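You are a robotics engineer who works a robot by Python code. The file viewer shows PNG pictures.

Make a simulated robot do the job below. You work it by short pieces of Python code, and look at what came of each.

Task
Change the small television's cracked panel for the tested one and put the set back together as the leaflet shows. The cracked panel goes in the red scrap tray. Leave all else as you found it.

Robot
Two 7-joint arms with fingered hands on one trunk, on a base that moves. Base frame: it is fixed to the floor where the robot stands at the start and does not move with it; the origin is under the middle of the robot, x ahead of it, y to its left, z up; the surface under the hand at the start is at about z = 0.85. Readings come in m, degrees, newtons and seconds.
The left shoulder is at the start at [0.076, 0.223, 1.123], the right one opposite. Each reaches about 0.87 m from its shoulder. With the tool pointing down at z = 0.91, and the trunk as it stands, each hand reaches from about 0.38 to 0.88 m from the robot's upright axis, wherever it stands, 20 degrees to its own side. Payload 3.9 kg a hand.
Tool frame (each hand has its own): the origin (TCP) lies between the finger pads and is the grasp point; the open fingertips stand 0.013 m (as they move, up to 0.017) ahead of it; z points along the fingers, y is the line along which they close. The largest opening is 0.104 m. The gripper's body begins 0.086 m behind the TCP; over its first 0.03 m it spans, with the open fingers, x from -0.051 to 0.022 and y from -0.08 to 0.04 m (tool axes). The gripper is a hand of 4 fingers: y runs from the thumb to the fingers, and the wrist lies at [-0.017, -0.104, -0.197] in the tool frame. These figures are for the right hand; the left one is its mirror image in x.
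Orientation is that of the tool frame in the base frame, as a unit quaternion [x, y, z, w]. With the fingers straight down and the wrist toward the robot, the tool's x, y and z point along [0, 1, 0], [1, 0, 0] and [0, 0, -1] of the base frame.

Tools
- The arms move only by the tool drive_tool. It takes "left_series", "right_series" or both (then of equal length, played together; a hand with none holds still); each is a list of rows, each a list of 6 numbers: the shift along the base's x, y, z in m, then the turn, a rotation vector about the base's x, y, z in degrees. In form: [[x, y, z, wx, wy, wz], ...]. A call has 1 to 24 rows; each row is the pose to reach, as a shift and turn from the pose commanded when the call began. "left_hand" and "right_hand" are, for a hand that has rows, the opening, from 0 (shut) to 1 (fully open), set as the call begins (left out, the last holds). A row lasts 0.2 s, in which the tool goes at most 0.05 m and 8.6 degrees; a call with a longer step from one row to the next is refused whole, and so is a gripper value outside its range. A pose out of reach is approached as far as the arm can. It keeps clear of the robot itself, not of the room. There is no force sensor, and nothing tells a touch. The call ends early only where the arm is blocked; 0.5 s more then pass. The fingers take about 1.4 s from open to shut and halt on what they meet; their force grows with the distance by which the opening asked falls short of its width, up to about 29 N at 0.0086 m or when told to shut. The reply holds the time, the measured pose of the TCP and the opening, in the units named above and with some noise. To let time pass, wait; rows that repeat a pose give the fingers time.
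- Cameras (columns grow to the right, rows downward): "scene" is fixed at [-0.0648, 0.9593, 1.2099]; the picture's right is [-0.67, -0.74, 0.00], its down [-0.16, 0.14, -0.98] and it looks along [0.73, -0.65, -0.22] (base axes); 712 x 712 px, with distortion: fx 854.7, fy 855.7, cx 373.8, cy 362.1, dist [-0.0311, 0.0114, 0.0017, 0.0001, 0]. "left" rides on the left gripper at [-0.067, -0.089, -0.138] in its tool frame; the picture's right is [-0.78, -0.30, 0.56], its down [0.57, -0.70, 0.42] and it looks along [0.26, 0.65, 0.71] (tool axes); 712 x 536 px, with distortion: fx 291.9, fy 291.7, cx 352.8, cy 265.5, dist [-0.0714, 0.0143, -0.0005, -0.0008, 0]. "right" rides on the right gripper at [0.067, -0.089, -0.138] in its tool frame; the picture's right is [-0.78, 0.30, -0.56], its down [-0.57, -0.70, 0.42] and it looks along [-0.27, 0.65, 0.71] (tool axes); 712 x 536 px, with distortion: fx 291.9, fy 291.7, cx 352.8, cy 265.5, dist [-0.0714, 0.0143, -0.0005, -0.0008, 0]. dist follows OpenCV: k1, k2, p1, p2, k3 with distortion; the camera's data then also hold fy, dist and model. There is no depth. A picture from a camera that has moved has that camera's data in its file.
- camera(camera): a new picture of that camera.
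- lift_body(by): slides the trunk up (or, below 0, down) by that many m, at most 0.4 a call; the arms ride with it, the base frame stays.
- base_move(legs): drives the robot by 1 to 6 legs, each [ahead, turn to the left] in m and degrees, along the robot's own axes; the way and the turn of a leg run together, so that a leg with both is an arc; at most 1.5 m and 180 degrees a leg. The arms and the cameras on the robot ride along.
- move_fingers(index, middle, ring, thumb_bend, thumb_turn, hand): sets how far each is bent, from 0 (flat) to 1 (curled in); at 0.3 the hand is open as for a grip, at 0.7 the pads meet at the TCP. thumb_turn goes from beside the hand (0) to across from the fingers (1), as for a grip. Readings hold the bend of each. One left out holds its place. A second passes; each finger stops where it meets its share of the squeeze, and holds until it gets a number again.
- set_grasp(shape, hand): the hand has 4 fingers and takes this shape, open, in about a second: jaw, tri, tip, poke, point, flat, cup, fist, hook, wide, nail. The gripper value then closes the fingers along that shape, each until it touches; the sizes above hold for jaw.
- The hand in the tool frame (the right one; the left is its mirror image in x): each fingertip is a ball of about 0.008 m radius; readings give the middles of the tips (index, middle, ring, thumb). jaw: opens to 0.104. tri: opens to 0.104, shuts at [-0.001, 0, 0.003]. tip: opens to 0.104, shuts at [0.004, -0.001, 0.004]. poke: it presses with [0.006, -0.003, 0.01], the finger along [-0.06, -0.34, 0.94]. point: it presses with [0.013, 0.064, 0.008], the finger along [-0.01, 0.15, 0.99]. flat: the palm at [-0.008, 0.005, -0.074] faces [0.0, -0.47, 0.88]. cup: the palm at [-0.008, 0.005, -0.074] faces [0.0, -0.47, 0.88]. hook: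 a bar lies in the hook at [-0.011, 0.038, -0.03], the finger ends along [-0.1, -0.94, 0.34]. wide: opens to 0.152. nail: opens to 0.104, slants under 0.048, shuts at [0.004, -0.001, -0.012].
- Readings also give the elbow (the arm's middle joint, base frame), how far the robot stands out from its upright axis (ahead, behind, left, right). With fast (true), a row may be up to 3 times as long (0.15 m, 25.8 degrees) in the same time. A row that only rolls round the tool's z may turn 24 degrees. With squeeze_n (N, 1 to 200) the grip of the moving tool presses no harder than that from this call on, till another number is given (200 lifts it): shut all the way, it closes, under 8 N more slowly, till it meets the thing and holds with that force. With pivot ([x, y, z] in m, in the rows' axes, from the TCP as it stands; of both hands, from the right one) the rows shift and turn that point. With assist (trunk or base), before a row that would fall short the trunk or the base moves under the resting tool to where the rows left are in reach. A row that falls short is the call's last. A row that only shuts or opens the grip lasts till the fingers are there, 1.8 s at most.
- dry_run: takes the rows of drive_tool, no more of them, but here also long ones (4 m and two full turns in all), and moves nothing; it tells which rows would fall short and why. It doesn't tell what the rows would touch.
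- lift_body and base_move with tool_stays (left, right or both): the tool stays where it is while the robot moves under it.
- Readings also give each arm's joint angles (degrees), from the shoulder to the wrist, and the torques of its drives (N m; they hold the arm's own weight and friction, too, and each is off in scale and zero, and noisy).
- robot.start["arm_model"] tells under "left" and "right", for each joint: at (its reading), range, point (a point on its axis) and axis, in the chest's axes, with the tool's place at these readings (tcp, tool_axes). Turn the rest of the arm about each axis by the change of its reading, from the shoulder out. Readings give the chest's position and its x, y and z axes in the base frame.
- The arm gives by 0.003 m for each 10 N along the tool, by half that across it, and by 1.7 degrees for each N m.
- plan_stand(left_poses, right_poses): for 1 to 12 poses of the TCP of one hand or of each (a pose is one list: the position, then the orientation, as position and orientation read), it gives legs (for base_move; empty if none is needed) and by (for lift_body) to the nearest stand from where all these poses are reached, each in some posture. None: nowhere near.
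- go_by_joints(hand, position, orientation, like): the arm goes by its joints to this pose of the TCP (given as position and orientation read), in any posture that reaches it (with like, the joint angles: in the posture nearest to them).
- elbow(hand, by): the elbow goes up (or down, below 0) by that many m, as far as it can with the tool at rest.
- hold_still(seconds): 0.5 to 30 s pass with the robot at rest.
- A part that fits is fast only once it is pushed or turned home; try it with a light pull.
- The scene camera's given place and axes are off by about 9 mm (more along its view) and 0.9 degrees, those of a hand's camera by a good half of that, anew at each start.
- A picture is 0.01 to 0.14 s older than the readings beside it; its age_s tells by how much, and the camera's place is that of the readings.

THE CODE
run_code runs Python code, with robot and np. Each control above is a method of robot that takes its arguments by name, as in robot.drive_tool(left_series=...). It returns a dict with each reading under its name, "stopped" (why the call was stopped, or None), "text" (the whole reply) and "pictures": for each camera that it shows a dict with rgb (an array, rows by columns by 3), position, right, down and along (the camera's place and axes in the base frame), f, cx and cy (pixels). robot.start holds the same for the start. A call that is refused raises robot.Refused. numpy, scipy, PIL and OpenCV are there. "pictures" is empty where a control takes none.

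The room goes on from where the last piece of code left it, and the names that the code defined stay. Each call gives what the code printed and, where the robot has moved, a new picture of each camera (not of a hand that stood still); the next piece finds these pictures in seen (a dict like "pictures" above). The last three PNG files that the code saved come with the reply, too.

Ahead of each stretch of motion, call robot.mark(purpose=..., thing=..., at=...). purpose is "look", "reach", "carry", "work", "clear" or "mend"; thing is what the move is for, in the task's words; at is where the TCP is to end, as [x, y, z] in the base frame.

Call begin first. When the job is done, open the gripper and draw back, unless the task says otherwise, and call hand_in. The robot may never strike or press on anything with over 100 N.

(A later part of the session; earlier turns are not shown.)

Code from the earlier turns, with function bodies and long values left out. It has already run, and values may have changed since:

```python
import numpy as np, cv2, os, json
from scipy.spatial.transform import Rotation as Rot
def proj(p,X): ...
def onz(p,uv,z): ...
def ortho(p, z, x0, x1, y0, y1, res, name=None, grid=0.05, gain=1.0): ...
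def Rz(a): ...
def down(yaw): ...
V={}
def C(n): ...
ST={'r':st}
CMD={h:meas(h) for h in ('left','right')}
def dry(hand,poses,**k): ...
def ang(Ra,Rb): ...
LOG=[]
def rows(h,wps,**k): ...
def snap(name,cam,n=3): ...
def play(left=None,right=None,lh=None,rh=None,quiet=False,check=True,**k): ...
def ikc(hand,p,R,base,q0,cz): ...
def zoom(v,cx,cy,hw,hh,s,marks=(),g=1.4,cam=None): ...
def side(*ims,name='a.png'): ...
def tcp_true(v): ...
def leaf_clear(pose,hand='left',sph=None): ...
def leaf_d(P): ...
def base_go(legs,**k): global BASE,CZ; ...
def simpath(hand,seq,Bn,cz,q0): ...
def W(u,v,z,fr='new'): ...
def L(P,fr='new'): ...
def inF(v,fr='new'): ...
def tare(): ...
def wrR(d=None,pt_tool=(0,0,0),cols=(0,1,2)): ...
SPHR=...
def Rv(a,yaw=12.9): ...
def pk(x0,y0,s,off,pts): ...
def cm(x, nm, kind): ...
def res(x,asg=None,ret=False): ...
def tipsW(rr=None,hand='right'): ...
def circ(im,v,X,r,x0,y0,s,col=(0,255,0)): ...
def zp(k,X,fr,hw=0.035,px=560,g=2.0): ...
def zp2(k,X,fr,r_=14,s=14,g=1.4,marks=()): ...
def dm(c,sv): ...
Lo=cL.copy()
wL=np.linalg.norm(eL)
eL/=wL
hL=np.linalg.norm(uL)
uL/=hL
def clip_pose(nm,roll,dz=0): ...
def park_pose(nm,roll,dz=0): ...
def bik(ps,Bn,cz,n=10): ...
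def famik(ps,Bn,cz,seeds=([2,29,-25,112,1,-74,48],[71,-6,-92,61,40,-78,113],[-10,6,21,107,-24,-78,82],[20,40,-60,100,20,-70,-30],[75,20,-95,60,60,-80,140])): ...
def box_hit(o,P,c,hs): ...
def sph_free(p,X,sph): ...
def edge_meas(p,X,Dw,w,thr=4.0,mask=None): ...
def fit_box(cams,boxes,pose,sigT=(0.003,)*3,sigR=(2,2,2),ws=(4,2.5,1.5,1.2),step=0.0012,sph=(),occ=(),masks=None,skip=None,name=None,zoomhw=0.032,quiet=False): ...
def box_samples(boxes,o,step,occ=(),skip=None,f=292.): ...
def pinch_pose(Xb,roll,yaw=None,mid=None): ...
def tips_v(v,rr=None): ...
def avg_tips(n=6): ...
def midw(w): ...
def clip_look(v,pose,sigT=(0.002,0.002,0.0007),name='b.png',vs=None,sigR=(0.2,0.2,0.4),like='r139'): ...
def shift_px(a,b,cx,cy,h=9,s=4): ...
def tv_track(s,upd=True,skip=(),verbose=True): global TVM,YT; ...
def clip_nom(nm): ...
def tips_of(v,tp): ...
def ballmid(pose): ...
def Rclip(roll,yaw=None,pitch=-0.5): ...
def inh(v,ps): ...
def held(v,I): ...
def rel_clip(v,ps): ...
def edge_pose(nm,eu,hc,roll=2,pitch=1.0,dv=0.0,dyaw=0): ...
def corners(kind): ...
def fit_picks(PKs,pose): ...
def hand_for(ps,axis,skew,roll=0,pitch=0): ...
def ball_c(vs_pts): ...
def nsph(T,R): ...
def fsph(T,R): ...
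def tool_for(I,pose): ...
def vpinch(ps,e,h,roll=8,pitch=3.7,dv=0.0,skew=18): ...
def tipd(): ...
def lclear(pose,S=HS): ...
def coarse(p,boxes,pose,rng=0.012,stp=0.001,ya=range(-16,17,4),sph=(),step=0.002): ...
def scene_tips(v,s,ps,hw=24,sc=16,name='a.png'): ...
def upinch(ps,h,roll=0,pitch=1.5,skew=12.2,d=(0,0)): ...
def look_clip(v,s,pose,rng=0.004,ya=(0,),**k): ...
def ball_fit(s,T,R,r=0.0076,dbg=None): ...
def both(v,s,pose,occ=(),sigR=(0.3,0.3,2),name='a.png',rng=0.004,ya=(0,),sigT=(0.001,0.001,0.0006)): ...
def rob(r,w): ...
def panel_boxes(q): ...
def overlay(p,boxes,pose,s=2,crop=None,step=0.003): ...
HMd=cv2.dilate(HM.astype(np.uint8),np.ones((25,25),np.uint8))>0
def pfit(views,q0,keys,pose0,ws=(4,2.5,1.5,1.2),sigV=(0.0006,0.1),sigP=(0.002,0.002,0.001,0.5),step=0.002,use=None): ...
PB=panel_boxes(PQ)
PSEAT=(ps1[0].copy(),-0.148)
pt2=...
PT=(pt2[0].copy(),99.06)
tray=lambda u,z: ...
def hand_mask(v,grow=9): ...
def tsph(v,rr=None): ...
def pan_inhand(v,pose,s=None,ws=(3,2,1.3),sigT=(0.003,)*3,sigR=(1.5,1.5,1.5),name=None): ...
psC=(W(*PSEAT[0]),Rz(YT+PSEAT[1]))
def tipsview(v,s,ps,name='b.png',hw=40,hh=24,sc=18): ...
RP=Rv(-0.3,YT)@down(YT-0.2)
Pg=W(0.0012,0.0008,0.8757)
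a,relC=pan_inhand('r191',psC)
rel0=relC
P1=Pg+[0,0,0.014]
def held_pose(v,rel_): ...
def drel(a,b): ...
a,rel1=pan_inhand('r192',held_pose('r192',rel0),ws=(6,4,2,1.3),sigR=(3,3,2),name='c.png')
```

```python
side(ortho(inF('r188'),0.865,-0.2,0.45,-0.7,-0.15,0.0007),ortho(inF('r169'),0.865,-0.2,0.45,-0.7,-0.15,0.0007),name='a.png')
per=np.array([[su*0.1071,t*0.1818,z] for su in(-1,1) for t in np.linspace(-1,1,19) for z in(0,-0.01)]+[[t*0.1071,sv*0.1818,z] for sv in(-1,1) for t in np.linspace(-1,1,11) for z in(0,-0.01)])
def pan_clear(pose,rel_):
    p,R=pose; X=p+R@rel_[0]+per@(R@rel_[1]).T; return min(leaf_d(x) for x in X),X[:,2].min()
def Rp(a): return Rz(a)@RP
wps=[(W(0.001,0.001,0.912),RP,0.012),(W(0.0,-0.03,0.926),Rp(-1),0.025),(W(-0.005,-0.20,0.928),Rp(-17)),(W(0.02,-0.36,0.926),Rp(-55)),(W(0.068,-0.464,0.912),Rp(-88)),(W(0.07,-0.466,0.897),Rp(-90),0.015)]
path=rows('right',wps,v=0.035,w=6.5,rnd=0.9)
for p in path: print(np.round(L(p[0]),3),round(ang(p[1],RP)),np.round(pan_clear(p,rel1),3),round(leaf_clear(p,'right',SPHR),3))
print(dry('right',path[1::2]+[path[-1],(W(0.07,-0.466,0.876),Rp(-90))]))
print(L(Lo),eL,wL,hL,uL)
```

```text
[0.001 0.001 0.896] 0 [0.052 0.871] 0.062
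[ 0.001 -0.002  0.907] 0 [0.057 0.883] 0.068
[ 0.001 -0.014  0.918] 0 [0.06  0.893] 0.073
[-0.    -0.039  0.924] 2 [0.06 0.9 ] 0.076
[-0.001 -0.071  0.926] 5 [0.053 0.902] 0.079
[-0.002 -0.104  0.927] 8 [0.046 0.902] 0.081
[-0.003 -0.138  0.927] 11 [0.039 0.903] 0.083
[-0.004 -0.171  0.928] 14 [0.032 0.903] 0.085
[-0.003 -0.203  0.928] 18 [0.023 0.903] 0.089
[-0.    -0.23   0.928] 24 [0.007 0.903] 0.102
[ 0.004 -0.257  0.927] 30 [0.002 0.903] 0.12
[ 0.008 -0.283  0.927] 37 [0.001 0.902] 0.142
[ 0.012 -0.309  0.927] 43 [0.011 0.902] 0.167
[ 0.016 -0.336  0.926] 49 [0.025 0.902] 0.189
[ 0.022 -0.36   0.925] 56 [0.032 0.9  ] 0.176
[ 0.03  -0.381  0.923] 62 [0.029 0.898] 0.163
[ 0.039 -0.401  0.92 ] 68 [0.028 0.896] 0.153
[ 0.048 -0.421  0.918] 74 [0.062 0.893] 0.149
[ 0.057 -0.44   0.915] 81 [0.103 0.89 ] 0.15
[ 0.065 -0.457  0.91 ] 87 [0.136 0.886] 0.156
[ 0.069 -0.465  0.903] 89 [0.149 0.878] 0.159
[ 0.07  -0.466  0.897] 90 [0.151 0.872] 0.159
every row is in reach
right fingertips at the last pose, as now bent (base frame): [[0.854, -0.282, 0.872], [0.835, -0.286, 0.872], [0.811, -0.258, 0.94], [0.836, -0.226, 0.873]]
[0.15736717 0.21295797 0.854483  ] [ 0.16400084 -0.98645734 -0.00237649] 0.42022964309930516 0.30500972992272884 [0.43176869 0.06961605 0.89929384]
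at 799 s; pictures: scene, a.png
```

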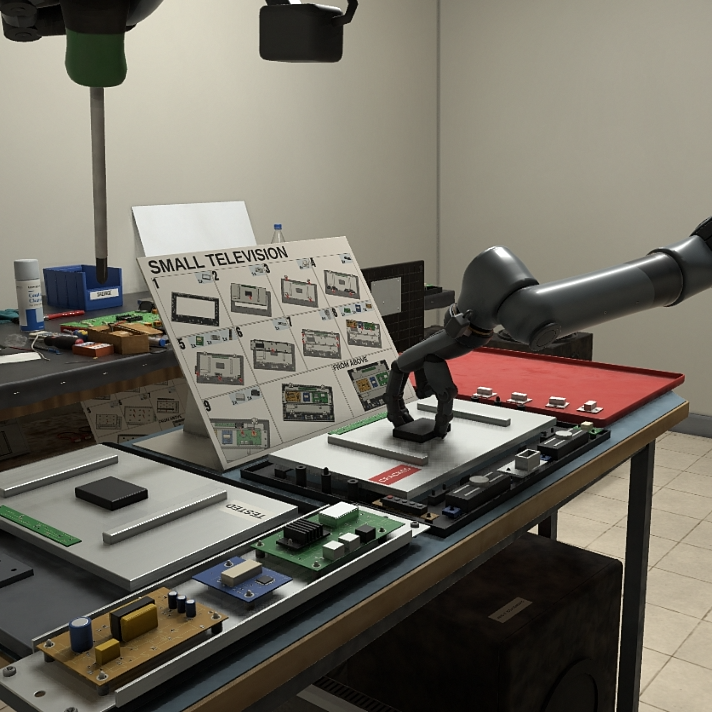

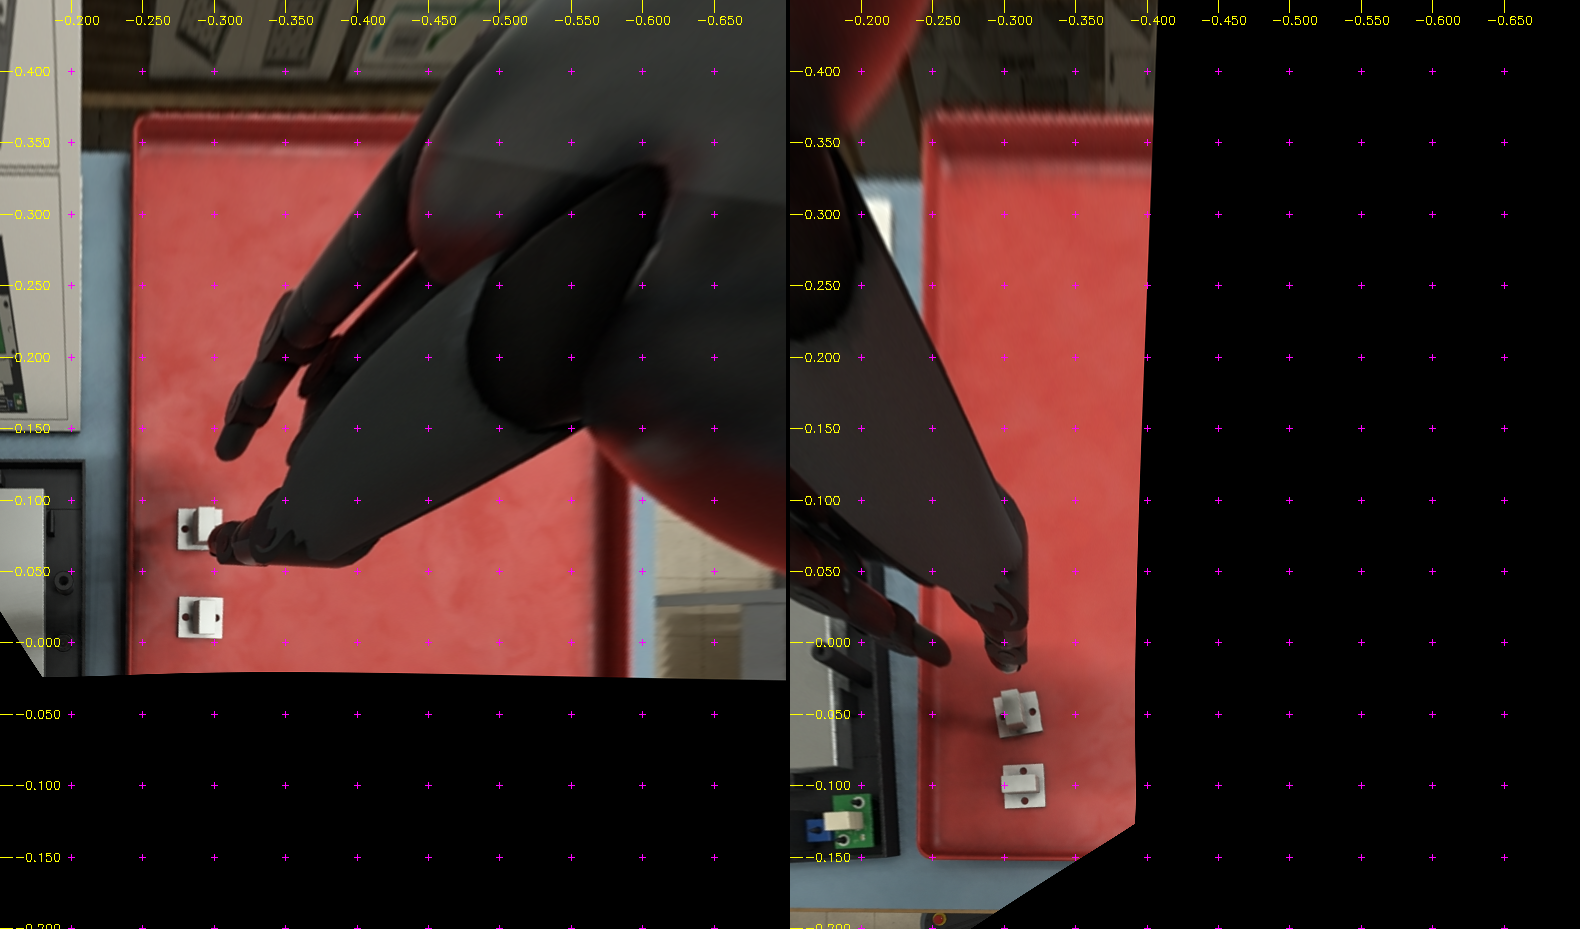

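```python
wps=[(W(0.001,0.001,0.912),RP,0.012),(W(0.0,-0.03,0.926),Rp(0),0.025),(W(-0.015,-0.22,0.928),Rp(-10)),(W(-0.015,-0.37,0.926),Rp(-40)),(W(0.03,-0.45,0.92),Rp(-72)),(W(0.068,-0.463,0.908),Rp(-89)),(W(0.07,-0.463,0.897),Rp(-90),0.012)]
path=rows('right',wps,v=0.035,w=6.5,rnd=0.9)
cl=[pan_clear(p,rel1)[0] for p in path]; print(len(path),np.round(cl,3))
assert min(cl)>0.025
play(right=path)
print(ST['r']['right_fingertips'],ST['r']['right_bend'])
snap('r193','right',2); snap('s193','scene',3)
a,rel2=pan_inhand('r193',held_pose('r193',rel1),ws=(6,4,2,1.3),sigR=(3,3,2),name='c.png'); drel(rel0,rel2)
tv_track('s193',upd=False)
```

```text
23 [0.052 0.057 0.062 0.064 0.062 0.06  0.057 0.055 0.052 0.039 0.025 0.012
 0.043 0.065 0.072 0.069 0.06  0.067 0.09  0.117 0.14  0.148 0.148]
Traceback (most recent call last):
  File "code263", line 4, in <module>
    assert min(cl)>0.025
           ^^^^^^^^^^^^^
AssertionError
at 799 s; pictures: none, as the robot has not moved
```

```python
wps=[(W(0.001,0.001,0.912),RP,0.012),(W(0.0,-0.03,0.926),Rp(0),0.025),(W(-0.02,-0.26,0.928),Rp(-8)),(W(-0.025,-0.39,0.926),Rp(-32)),(W(0.02,-0.455,0.92),Rp(-68)),(W(0.068,-0.463,0.908),Rp(-89)),(W(0.07,-0.463,0.897),Rp(-90),0.012)]
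path=rows('right',wps,v=0.035,w=6.5,rnd=0.9)
cl=[pan_clear(p,rel1)[0] for p in path]; print(len(path),np.round(cl,3))
assert min(cl)>0.025
play(right=path)
print(ST['r']['right_fingertips'],ST['r']['right_bend'])
snap('r193','right',2); snap('s193','scene',3)
a,rel2=pan_inhand('r193',held_pose('r193',rel1),ws=(6,4,2,1.3),sigR=(3,3,2),name='c.png'); drel(rel0,rel2)
tv_track('s193',upd=False)
```

```text
25 [0.052 0.057 0.062 0.065 0.065 0.064 0.064 0.063 0.063 0.062 0.054 0.041
 0.032 0.065 0.086 0.091 0.09  0.083 0.075 0.082 0.098 0.122 0.141 0.148
 0.148]
right p [ 0.8406 -0.2548  0.8989] err mm [ 0.6 -0.9  1.9] deg [-0.14 -0.22  0.25] w 0.0366 q [12.0, 68.3, -22.8, 70.2, 36.1, -83.0, 107.9] tq [12.82, 19.89, 9.46, 0.98, -2.31, -0.31, -0.03]
t 805.7 stopped None chest [0.1171, 0.1724, 1.27]
[[0.0088, 0.0269, 0.004], [-0.0113, 0.0273, 0.0042], [-0.0298, -0.004, -0.0645], [-0.0002, -0.0308, 0.0027]] [0.55, 0.55, 1.0, 0.6, 1.0]
d mm [ 0.98 -0.36 -0.65] deg [ 0.14  0.06 -0.21] sd [0.09 0.05 0.08 0.05 0.09 0.05] n/med [(550, 0.37)]
panel in set [  72.8 -464.2  884.3] [  0.41   0.45 -90.36] tips on panel [[26.6, 9.8, 10.4], [27.1, -10.3, 10.4], [-31.1, 0.4, 11.0]]
in-hand change mm [0.11 1.48 0.44] deg [0.63 0.48 0.11]
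set moved mm [-12.21  -5.44] deg -3.144 n 7 med 0.24 max 0.46
at 806 s; pictures: scene, right, c.png
```

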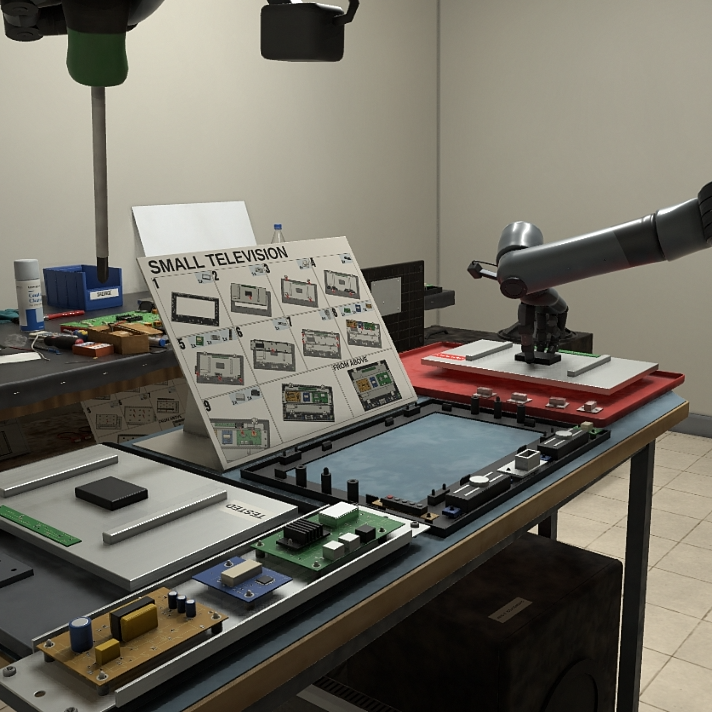

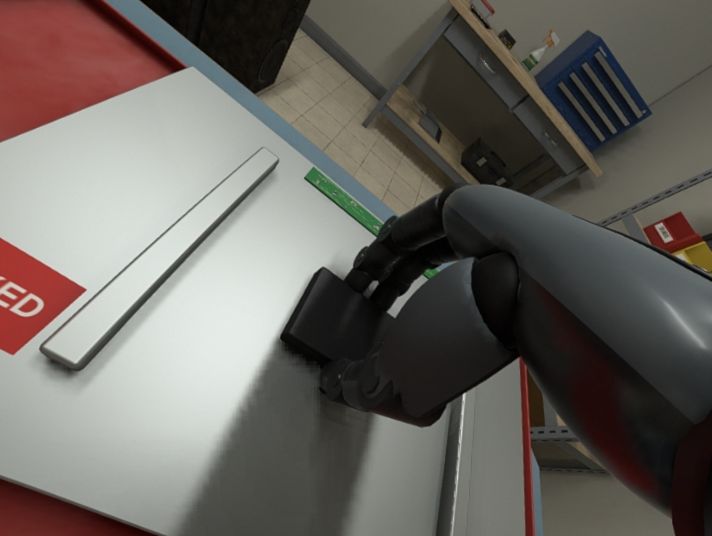

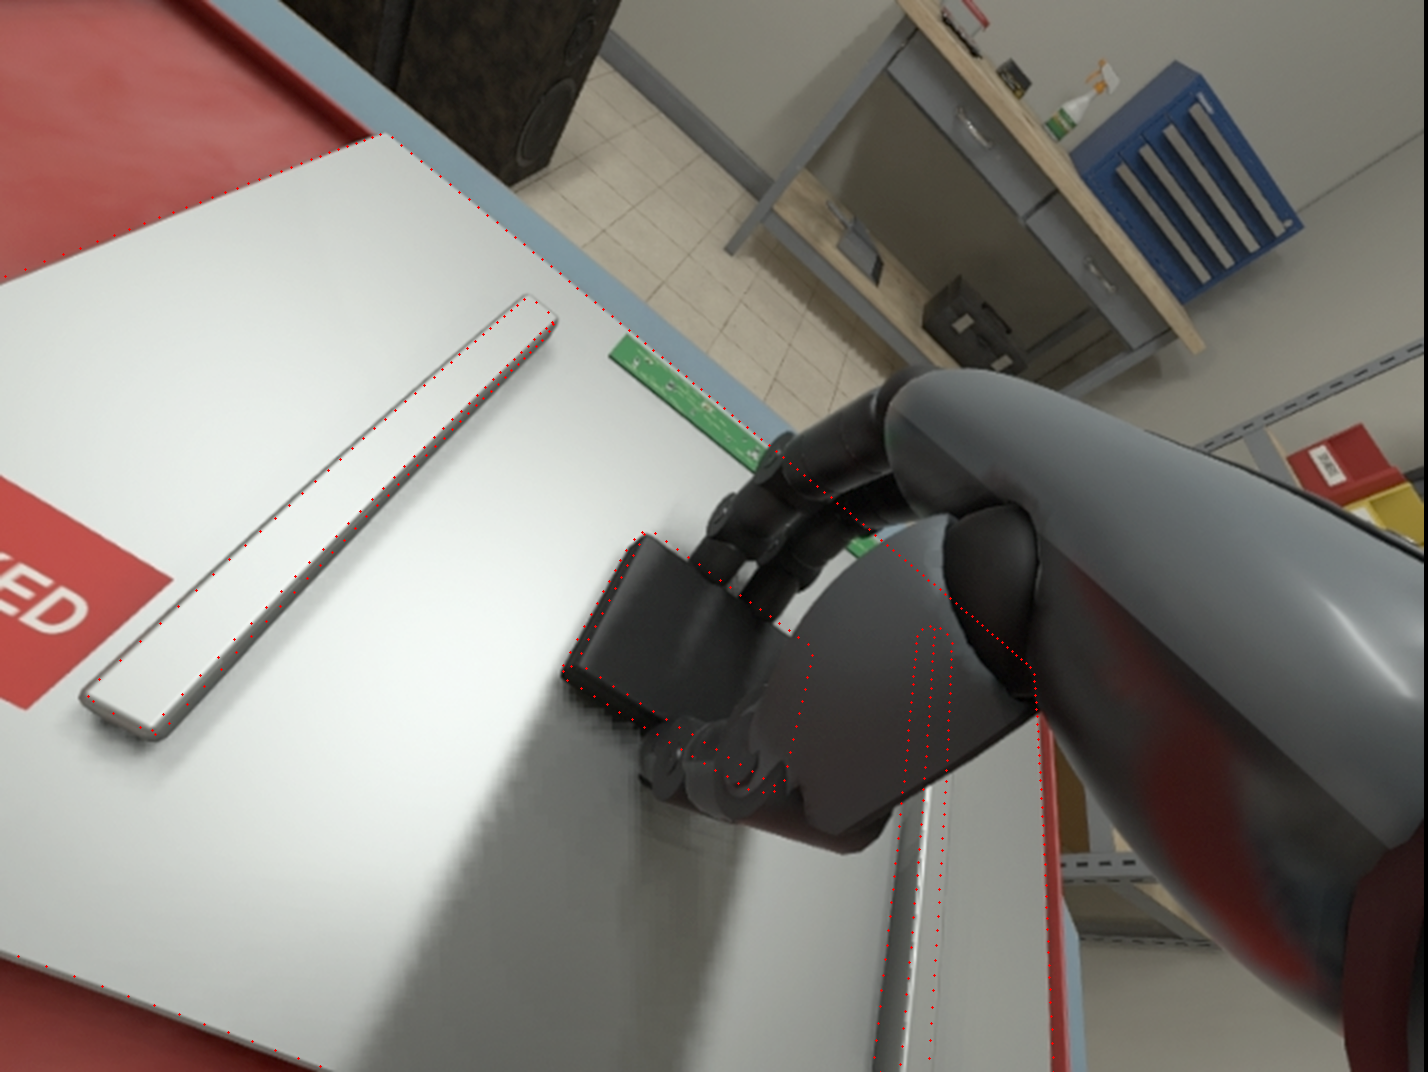

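```python
print(np.round(onz(inF('r193'),[[120,0],[180,58],[533,520]],0.865),3),np.round(onz(inF('r193'),[[95,0],[172,68]],0.855),3))
Pd=W(0.07,-0.4625,0.8765)
play(right=rows('right',[(Pd+[0,0,0.005],Rp(-90),0.007),(Pd,Rp(-90),0.0025)]))
snap('r194','right',2); snap('s194','scene',2)
a,rel3=pan_inhand('r194',held_pose('r194',rel2),ws=(4,2,1.3),sigR=(2,2,2)); drel(rel0,rel3); print(np.round(wrR(),1))
side(zoom('s194',545,370,150,60,6,g=1.4),name='a.png')
```

```text
[[ 0.341 -0.607  0.865]
 [ 0.28  -0.597  0.865]
 [-0.15  -0.422  0.865]] [[ 0.356 -0.601  0.855]
 [ 0.283 -0.593  0.855]]
right p [ 0.8408 -0.2554  0.8785] err mm [ 0.8 -2.   2. ] deg [-0.04 -0.09  0.37] w 0.0366 q [12.7, 66.2, -24.2, 67.3, 34.8, -80.8, 108.2] tq [13.06, 17.74, 8.56, 1.0, -2.02, -0.16, -0.04]
t 807.0 stopped None chest [0.1178, 0.1732, 1.2705]
d mm [ 0.04 -0.15  0.2 ] deg [-0.49  0.37  0.01] sd [0.1  0.05 0.08 0.05 0.09 0.06] n/med [(540, 0.33)]
panel in set [  71.3 -463.9  865.2] [-4.000e-02  7.900e-01 -9.043e+01] tips on panel [[26.5, 9.8, 10.5], [27.0, -10.3, 10.2], [-31.2, 0.4, 10.6]]
in-hand change mm [-0.04  1.52  0.24] deg [ 1.   -0.    0.09]
[ 1.  -2.9 -3.8  0.   0.   0. ]
at 807 s; pictures: scene, right, a.png
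```

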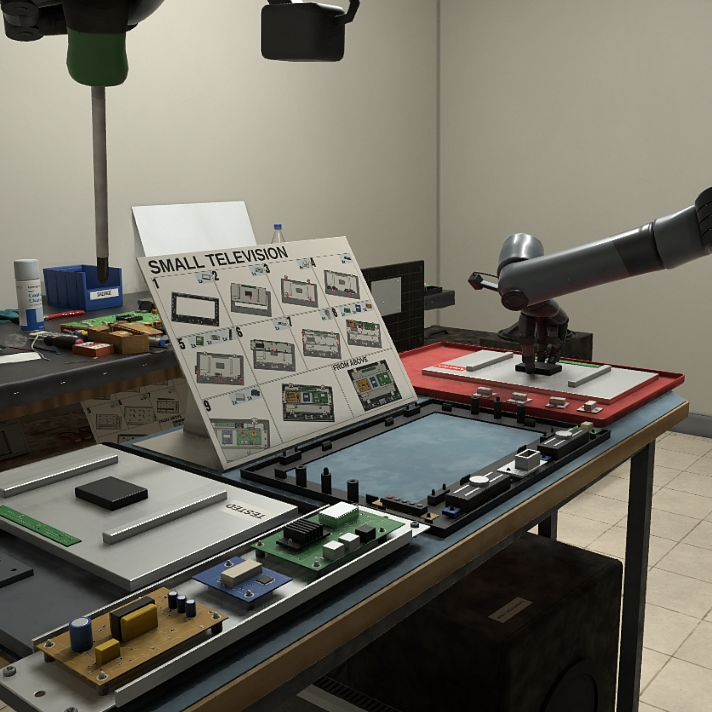

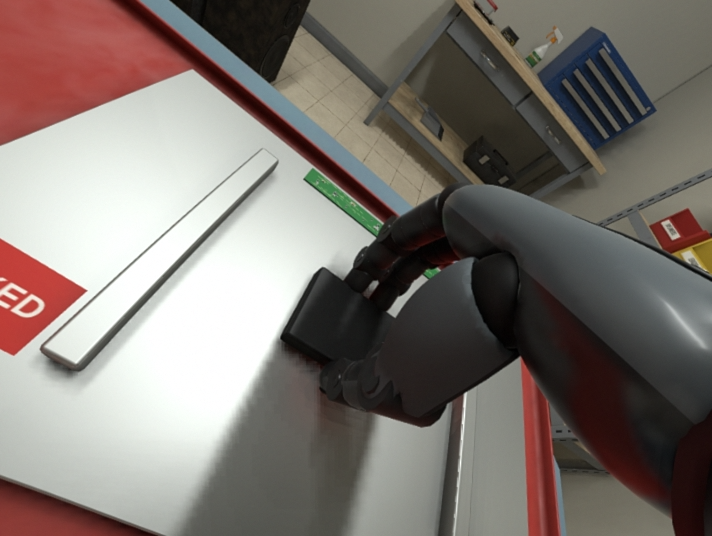

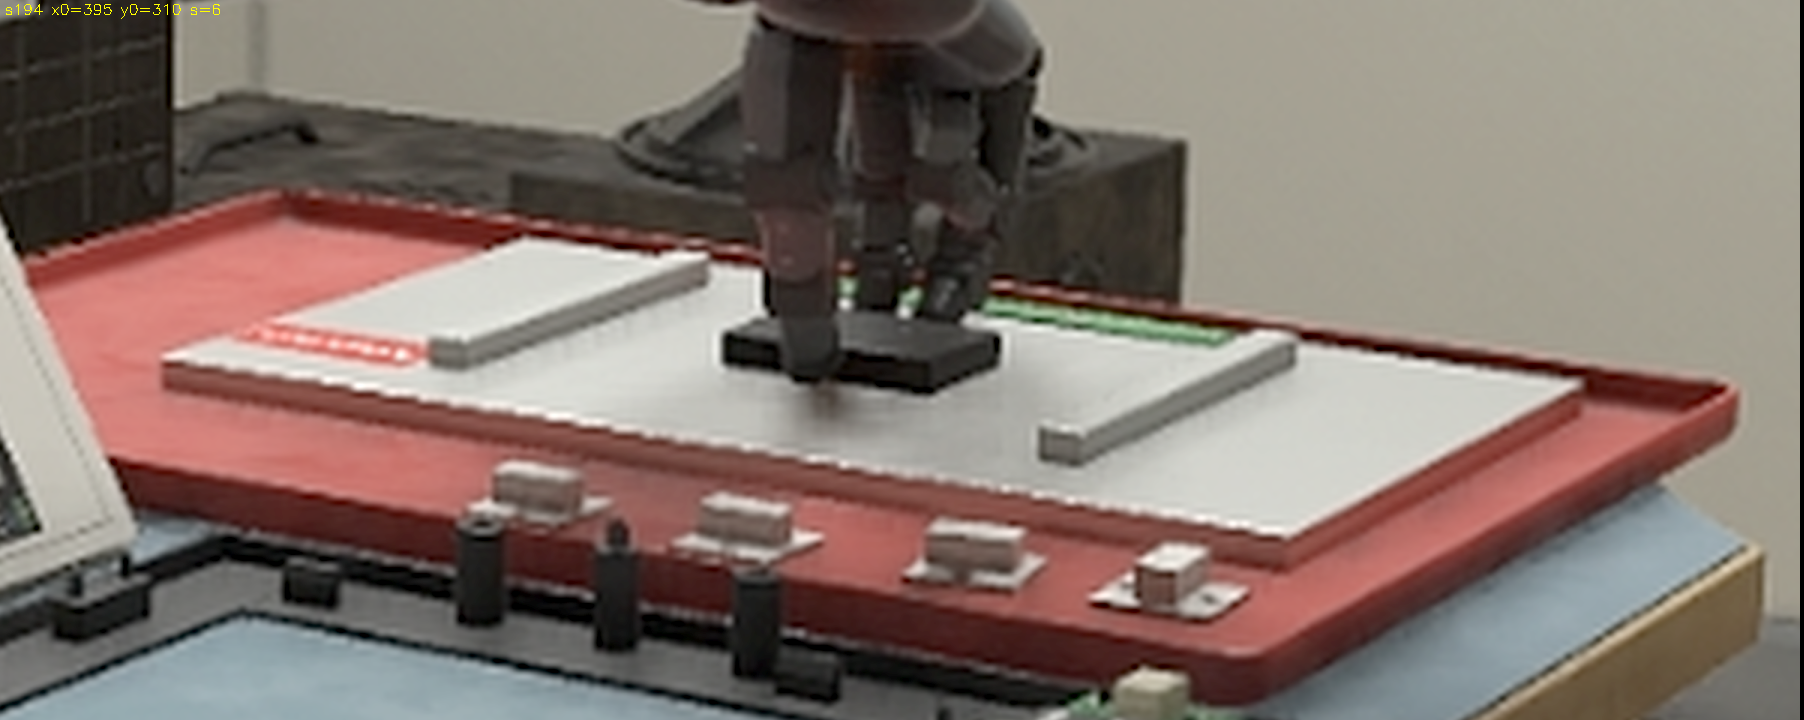

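```python
B0=ST['r']['robot x, y, heading']; q0=ST['r']['right_joint angles']; cz=ST['r']['chest position'][2]
RT=Rv(-0.3,PT[1])@down(PT[1]); PgT=PT[0]+[0,0,0.0135]
qTV=[12,56,-45,117,10,-70,78]
for hd in(46,50,54,58,62,66):
    Bn=[B0[0],B0[1],hd]; out=[]
    for cz_ in(1.272,1.22,1.17,1.12):
        e,q=ikc('right',PgT,RT,Bn,np.array([55,49,-56,50,102,-48,-44.]),cz_); e2,q2=ikc('right',PgT+[0,0,0.06],RT,Bn,q,cz_)
        out.append((cz_,round(e,2),round(e2,2),np.round(q).astype(int).tolist()))
    print(hd,out)
print(robot.plan_stand(right_poses=[list(PgT)+list(Rot.from_matrix(RT).as_quat()),list(PgT+[0,0,0.06])+list(Rot.from_matrix(RT).as_quat())])['text'])
# was the scene camera's place ever in a hand picture?
cp=C('s188')['position']; hit=[]
for k in V:
    if V[k]['cam']!='scene':
        uv=proj(C(k),cp); d=(cp-C(k)['position'])@C(k)['along']/np.linalg.norm(cp-C(k)['position'])
        if d>0.55 and 10<uv[0]<700 and 10<uv[1]<526: hit.append((k,np.round(uv).astype(int).tolist(),round(float(np.linalg.norm(cp-C(k)['position'])),2)))
print(hit)
```

```text
46 [(1.272, np.float64(1.18), np.float64(0.03), [67, 21, -46, 21, 91, -52, -57]), (1.22, np.float64(0.16), np.float64(0.0), [71, 22, -46, 21, 91, -58, -55]), (1.17, np.float64(0.0), np.float64(0.0), [72, 33, -57, 38, 99, -58, -44]), (1.12, np.float64(0.0), np.float64(0.0), [74, 37, -56, 45, 98, -62, -39])]
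50 [(1.272, np.float64(0.21), np.float64(0.0), [66, 25, -44, 21, 92, -55, -58]), (1.22, np.float64(0.0), np.float64(0.0), [65, 38, -57, 42, 99, -54, -45]), (1.17, np.float64(0.0), np.float64(0.0), [67, 43, -57, 51, 99, -57, -38]), (1.12, np.float64(0.0), np.float64(0.0), [69, 46, -54, 55, 97, -61, -34])]
54 [(1.272, np.float64(0.0), np.float64(0.0), [60, 40, -59, 41, 104, -49, -49]), (1.22, np.float64(0.0), np.float64(0.0), [60, 47, -57, 52, 100, -52, -40]), (1.17, np.float64(0.0), np.float64(0.0), [62, 51, -55, 59, 98, -55, -35]), (1.12, np.float64(0.0), np.float64(0.0), [64, 54, -53, 62, 97, -60, -32])]
58 [(1.272, np.float64(0.0), np.float64(0.0), [54, 49, -55, 51, 101, -48, -44]), (1.22, np.float64(0.0), np.float64(0.0), [56, 55, -56, 60, 100, -50, -38]), (1.17, np.float64(0.0), np.float64(0.0), [58, 59, -54, 65, 100, -54, -33]), (1.12, np.float64(0.0), np.float64(0.0), [60, 62, -51, 68, 99, -59, -30])]
62 [(1.272, np.float64(0.0), np.float64(0.0), [49, 56, -54, 57, 102, -46, -42]), (1.22, np.float64(0.0), np.float64(0.0), [46, 59, -43, 65, 93, -53, -35]), (1.17, np.float64(0.0), np.float64(0.0), [50, 65, -46, 70, 97, -55, -31]), (1.12, np.float64(0.0), np.float64(0.0), [55, 69, -49, 73, 100, -57, -29])]
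66 [(1.272, np.float64(0.0), np.float64(0.0), [44, 63, -53, 63, 105, -44, -41]), (1.22, np.float64(0.0), np.float64(0.0), [38, 64, -36, 70, 93, -53, -34]), (1.17, np.float64(0.0), np.float64(0.0), [41, 69, -37, 74, 95, -56, -30]), (1.12, np.float64(0.0), np.float64(0.0), [46, 74, -41, 77, 100, -57, -28])]
legs: [[0.0, 26.6], [0.1677, 0.0], [0.0, -11.6]]
by: -0.1
[('r18', [420, 161], 1.07), ('r19', [465, 143], 1.02), ('r20', [471, 139], 1.02), ('r21', [470, 139], 1.02), ('r22', [470, 138], 1.02), ('r23', [471, 139], 1.02), ('r24', [471, 139], 1.02), ('r25', [471, 138], 1.02), ('l33', [302, 347], 1.04), ('l35', [306, 341], 1.04), ('l42', [317, 338], 1.04), ('l43', [321, 336], 1.03), ('l84', [69, 123], 1.35), ('l85', [64, 127], 1.35), ('l86', [66, 128], 1.35), ('l87', [67, 128], 1.35), ('l88', [68, 125], 1.35), ('l89', [64, 126], 1.35), ('l90', [67, 125], 1.35), ('l91', [81, 104], 1.35), ('l92', [80, 105], 1.35), ('l93', [90, 112], 1.35), ('l94', [93, 111], 1.35), ('l95', [94, 107], 1.34)]
at 807 s; pictures: scene
```

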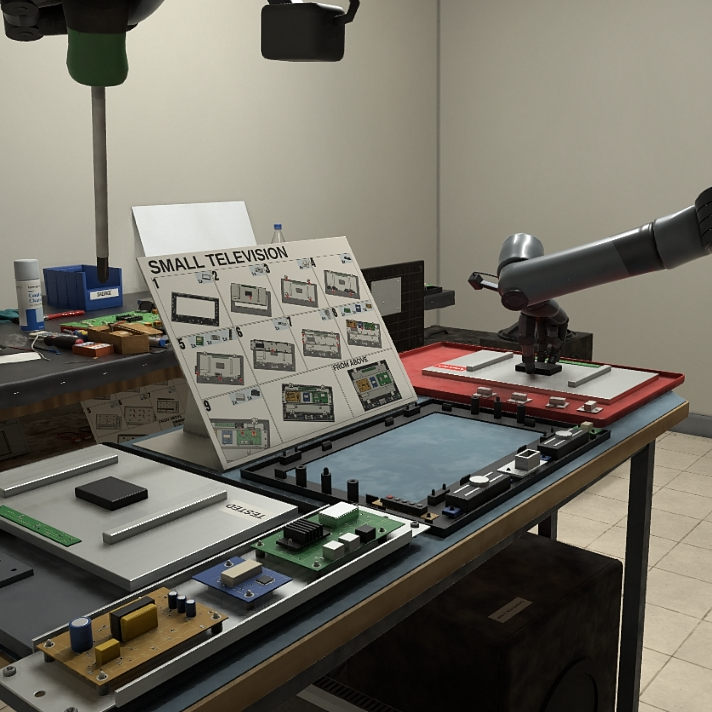

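```python
side(zoom('r20',471,139,100,100,3,marks=[(proj(C('r20'),cp),(255,0,0))]),zoom('l35',306,341,100,100,3,marks=[(proj(C('l35'),cp),(255,0,0))]),zoom('l91',100,104,100,100,3,marks=[(proj(C('l91'),cp),(255,0,0))]),name='a.png')
import re
for t in LOG:
    if 'blocked' in t[:400] or 'bump' in t[:400]: print(t[:300].replace('\n',' | ')); print(re.search(r'robot x, y, heading: .*',t).group(0))
hs=[re.search(r'robot x, y, heading: (.*)',t).group(1) for t in LOG if 'robot x, y' in t]; u_=[]
for h in hs:
    h=eval(h)
    if not u_ or abs(h[2]-u_[-1][2])>1.5 or abs(h[0]-u_[-1][0])>0.01: u_.append(h)
print(u_)
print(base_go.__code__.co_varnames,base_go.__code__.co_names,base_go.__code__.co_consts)
```

```text
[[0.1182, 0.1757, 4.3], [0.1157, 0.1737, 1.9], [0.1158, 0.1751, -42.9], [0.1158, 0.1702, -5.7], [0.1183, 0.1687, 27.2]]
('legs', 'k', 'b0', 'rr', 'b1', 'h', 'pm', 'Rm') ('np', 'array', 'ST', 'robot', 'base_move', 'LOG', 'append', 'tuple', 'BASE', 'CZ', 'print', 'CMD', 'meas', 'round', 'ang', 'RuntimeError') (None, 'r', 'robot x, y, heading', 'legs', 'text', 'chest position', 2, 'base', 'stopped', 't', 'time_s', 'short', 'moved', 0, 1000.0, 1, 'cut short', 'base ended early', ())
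at 807 s; pictures: a.png
```

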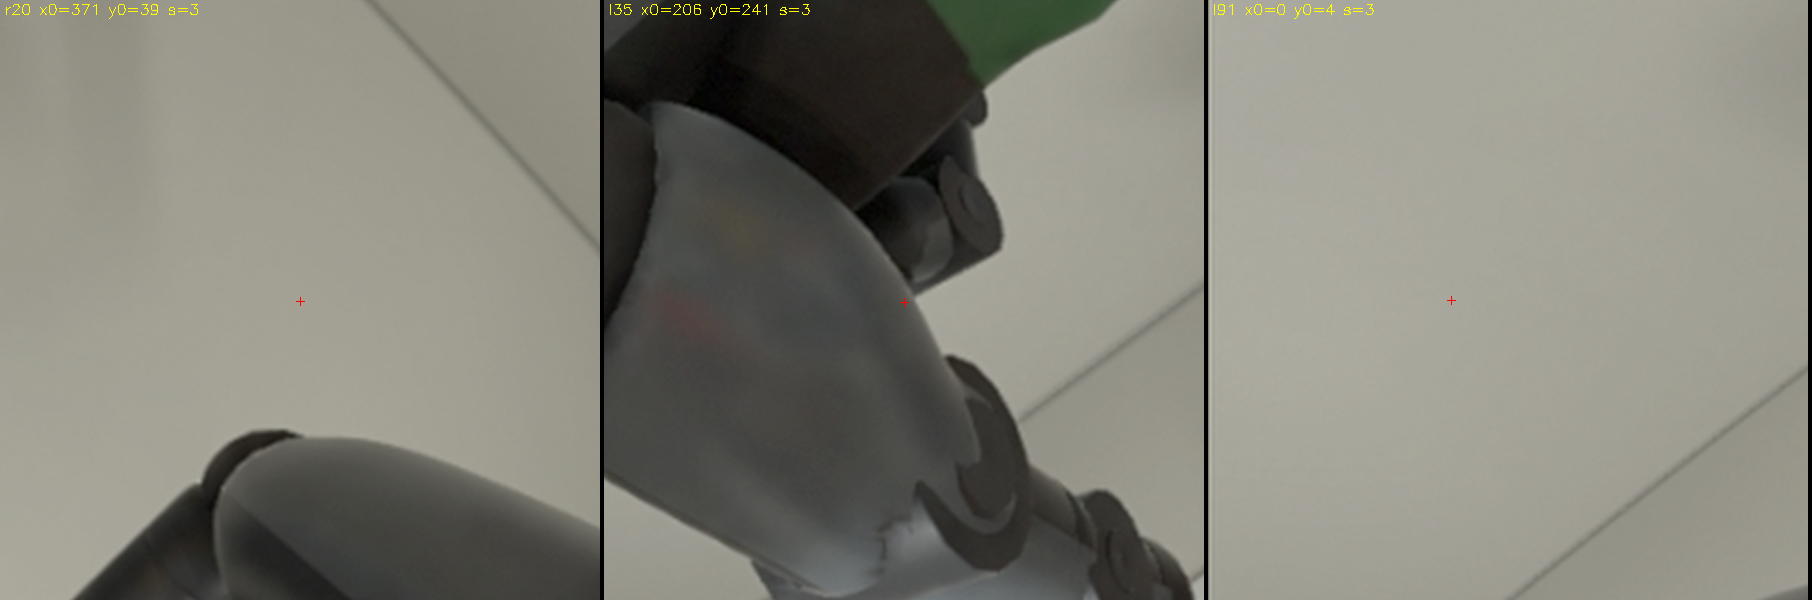

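```python
Pm=W(-0.02,0.02,0.965); Rm_=down(58)
wps=[(Pd+[0,0,0.001],Rp(-90),0.0005),(Pd+[0,0,0.03],Rp(-90),0.014),(W(0.05,-0.42,0.945),down(-66),0.035),(W(0.0,-0.22,0.965),down(-8)),(Pm,Rm_)]
path=rows('right',wps,v=0.045,w=8,rnd=0.7)
print(len(path),min(leaf_clear(p,'right',SPHR) for p in path),simpath('right',[CMD['right']]+[w[:2] for w in wps],B0,cz,q0))
print(dry('right',path[::2]+[path[-1]]))
robot.mark(purpose='clear',thing='cracked panel',at=[round(float(x),3) for x in Pm])
play(right=path,rh=0.66)
snap('r195','right',3); snap('s195','scene',5); tv_track('s195',upd=False)
side(zoom('s195',470,430,230,100,4,g=1.4),name='a.png')
```

```text
23 0.09758871953706516 (12, [[13, 66, -25, 68, 35, -81, 109], [13, 67, -25, 68, 36, -81, 109], [12, 70, -23, 72, 38, -84, 109], [-4, 74, -9, 92, 36, -85, 103], [-25, 78, 1, 127, 30, -65, 77], [13, 72, -32, 128, 51, -52, 24]])
every row is in reach
right fingertips at the last pose, as now bent (base frame): [[0.677, 0.234, 0.961], [0.694, 0.224, 0.961], [0.694, 0.187, 1.029], [0.654, 0.18, 0.962]]
right p [0.6715 0.2078 0.9663] err mm [1.6 0.8 1.3] deg [ 0.22 -0.06  0.09] w 0.0701 q [17.7, 78.4, -37.6, 128.7, 52.5, -46.7, 27.6] tq [10.19, 8.52, 8.7, 2.15, -1.27, 0.62, 0.09]
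t 813.2 stopped None chest [0.116, 0.1728, 1.2692]
set moved mm [-12.12  -5.64] deg -3.140 n 5 med 0.11 max 0.46
at 813 s; pictures: scene, right, a.png
```

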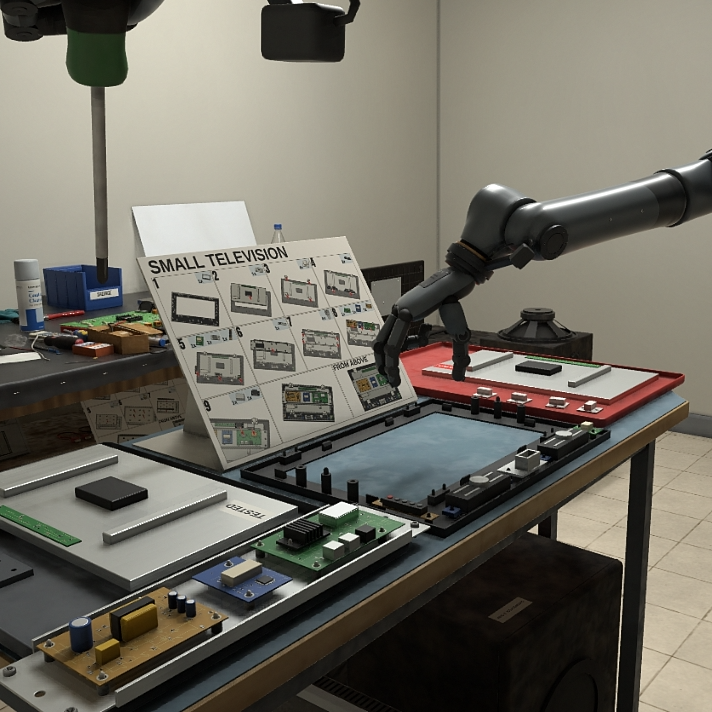

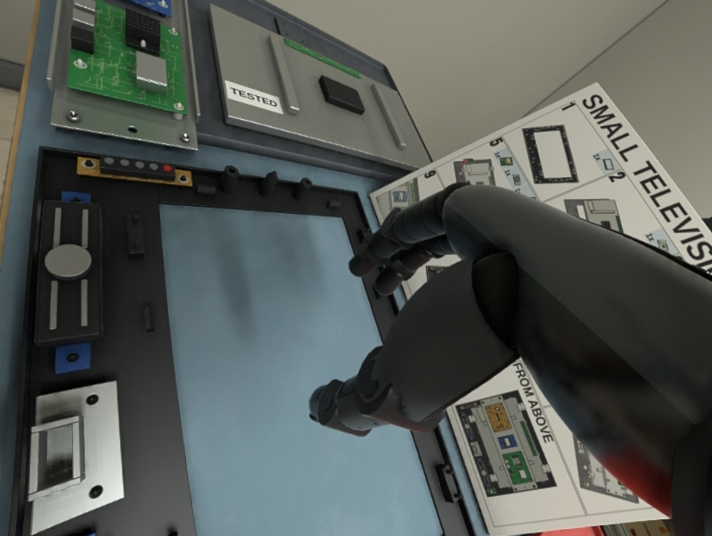

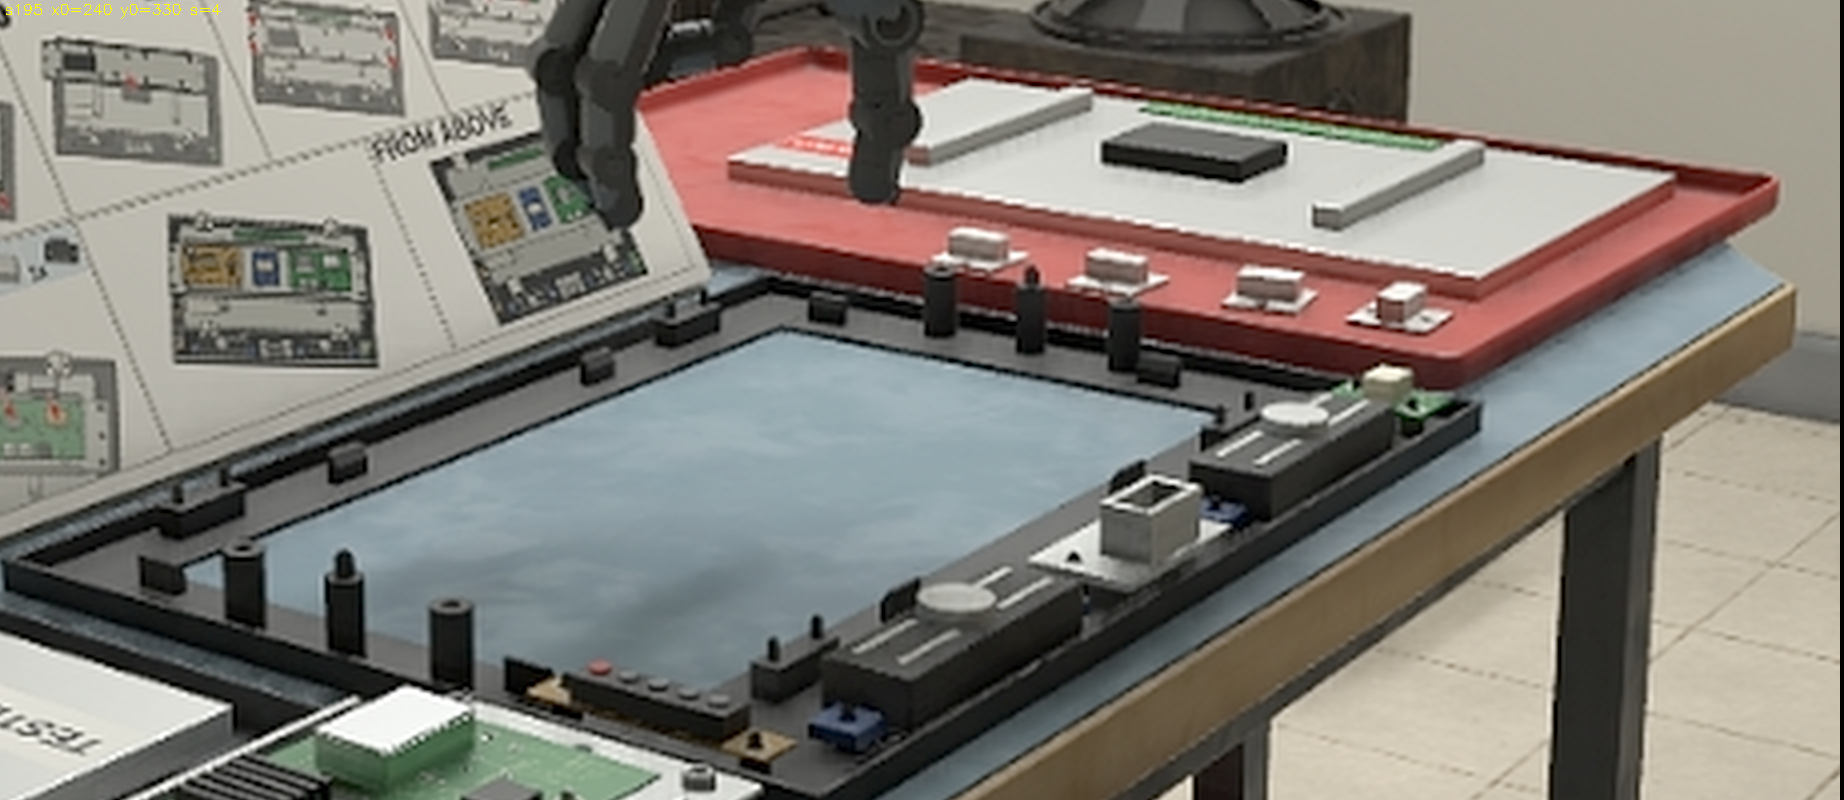

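```python
pt3=fit_box([C('s195'),C('r195')],PB,pt2,sigT=(0.003,0.003,0.003),sigR=(0.3,0.3,1),ws=(3,2.5,1.5),step=0.003,masks=[None,HMd])
print(pt3[0],Rot.from_matrix(pt3[1]).as_euler('xyz',degrees=True))
side(zoom('r195',150,315,25,25,12,g=2.6),zoom('r195',206,190,25,25,12,g=2.6),zoom('r195',335,204,25,25,12,g=2.6),name='a.png')
side(zoom('s195',327,446,12,12,25,g=2.4),zoom('s195',465,480,12,12,25,g=2.4),zoom('s195',281,473,12,12,25,g=2.4),name='b.png')
side(ortho(inF('r195'),0.854,-0.19,0.15,-0.22,0.24,0.0004,gain=2.0),name='c.png')
```

```text
d mm [ 0.53 -0.18  0.16] deg [ 0.02 -0.01  0.17] sd [0.1  0.13 0.06 0.03 0.04 0.05] n/med [(888, 0.28), (913, 0.3)]
[0.77978566 0.59304001 0.87186595] [ 1.07693044e-02 -8.60627701e-02  9.92313992e+01]
at 813 s; pictures: a.png, b.png, c.png
```

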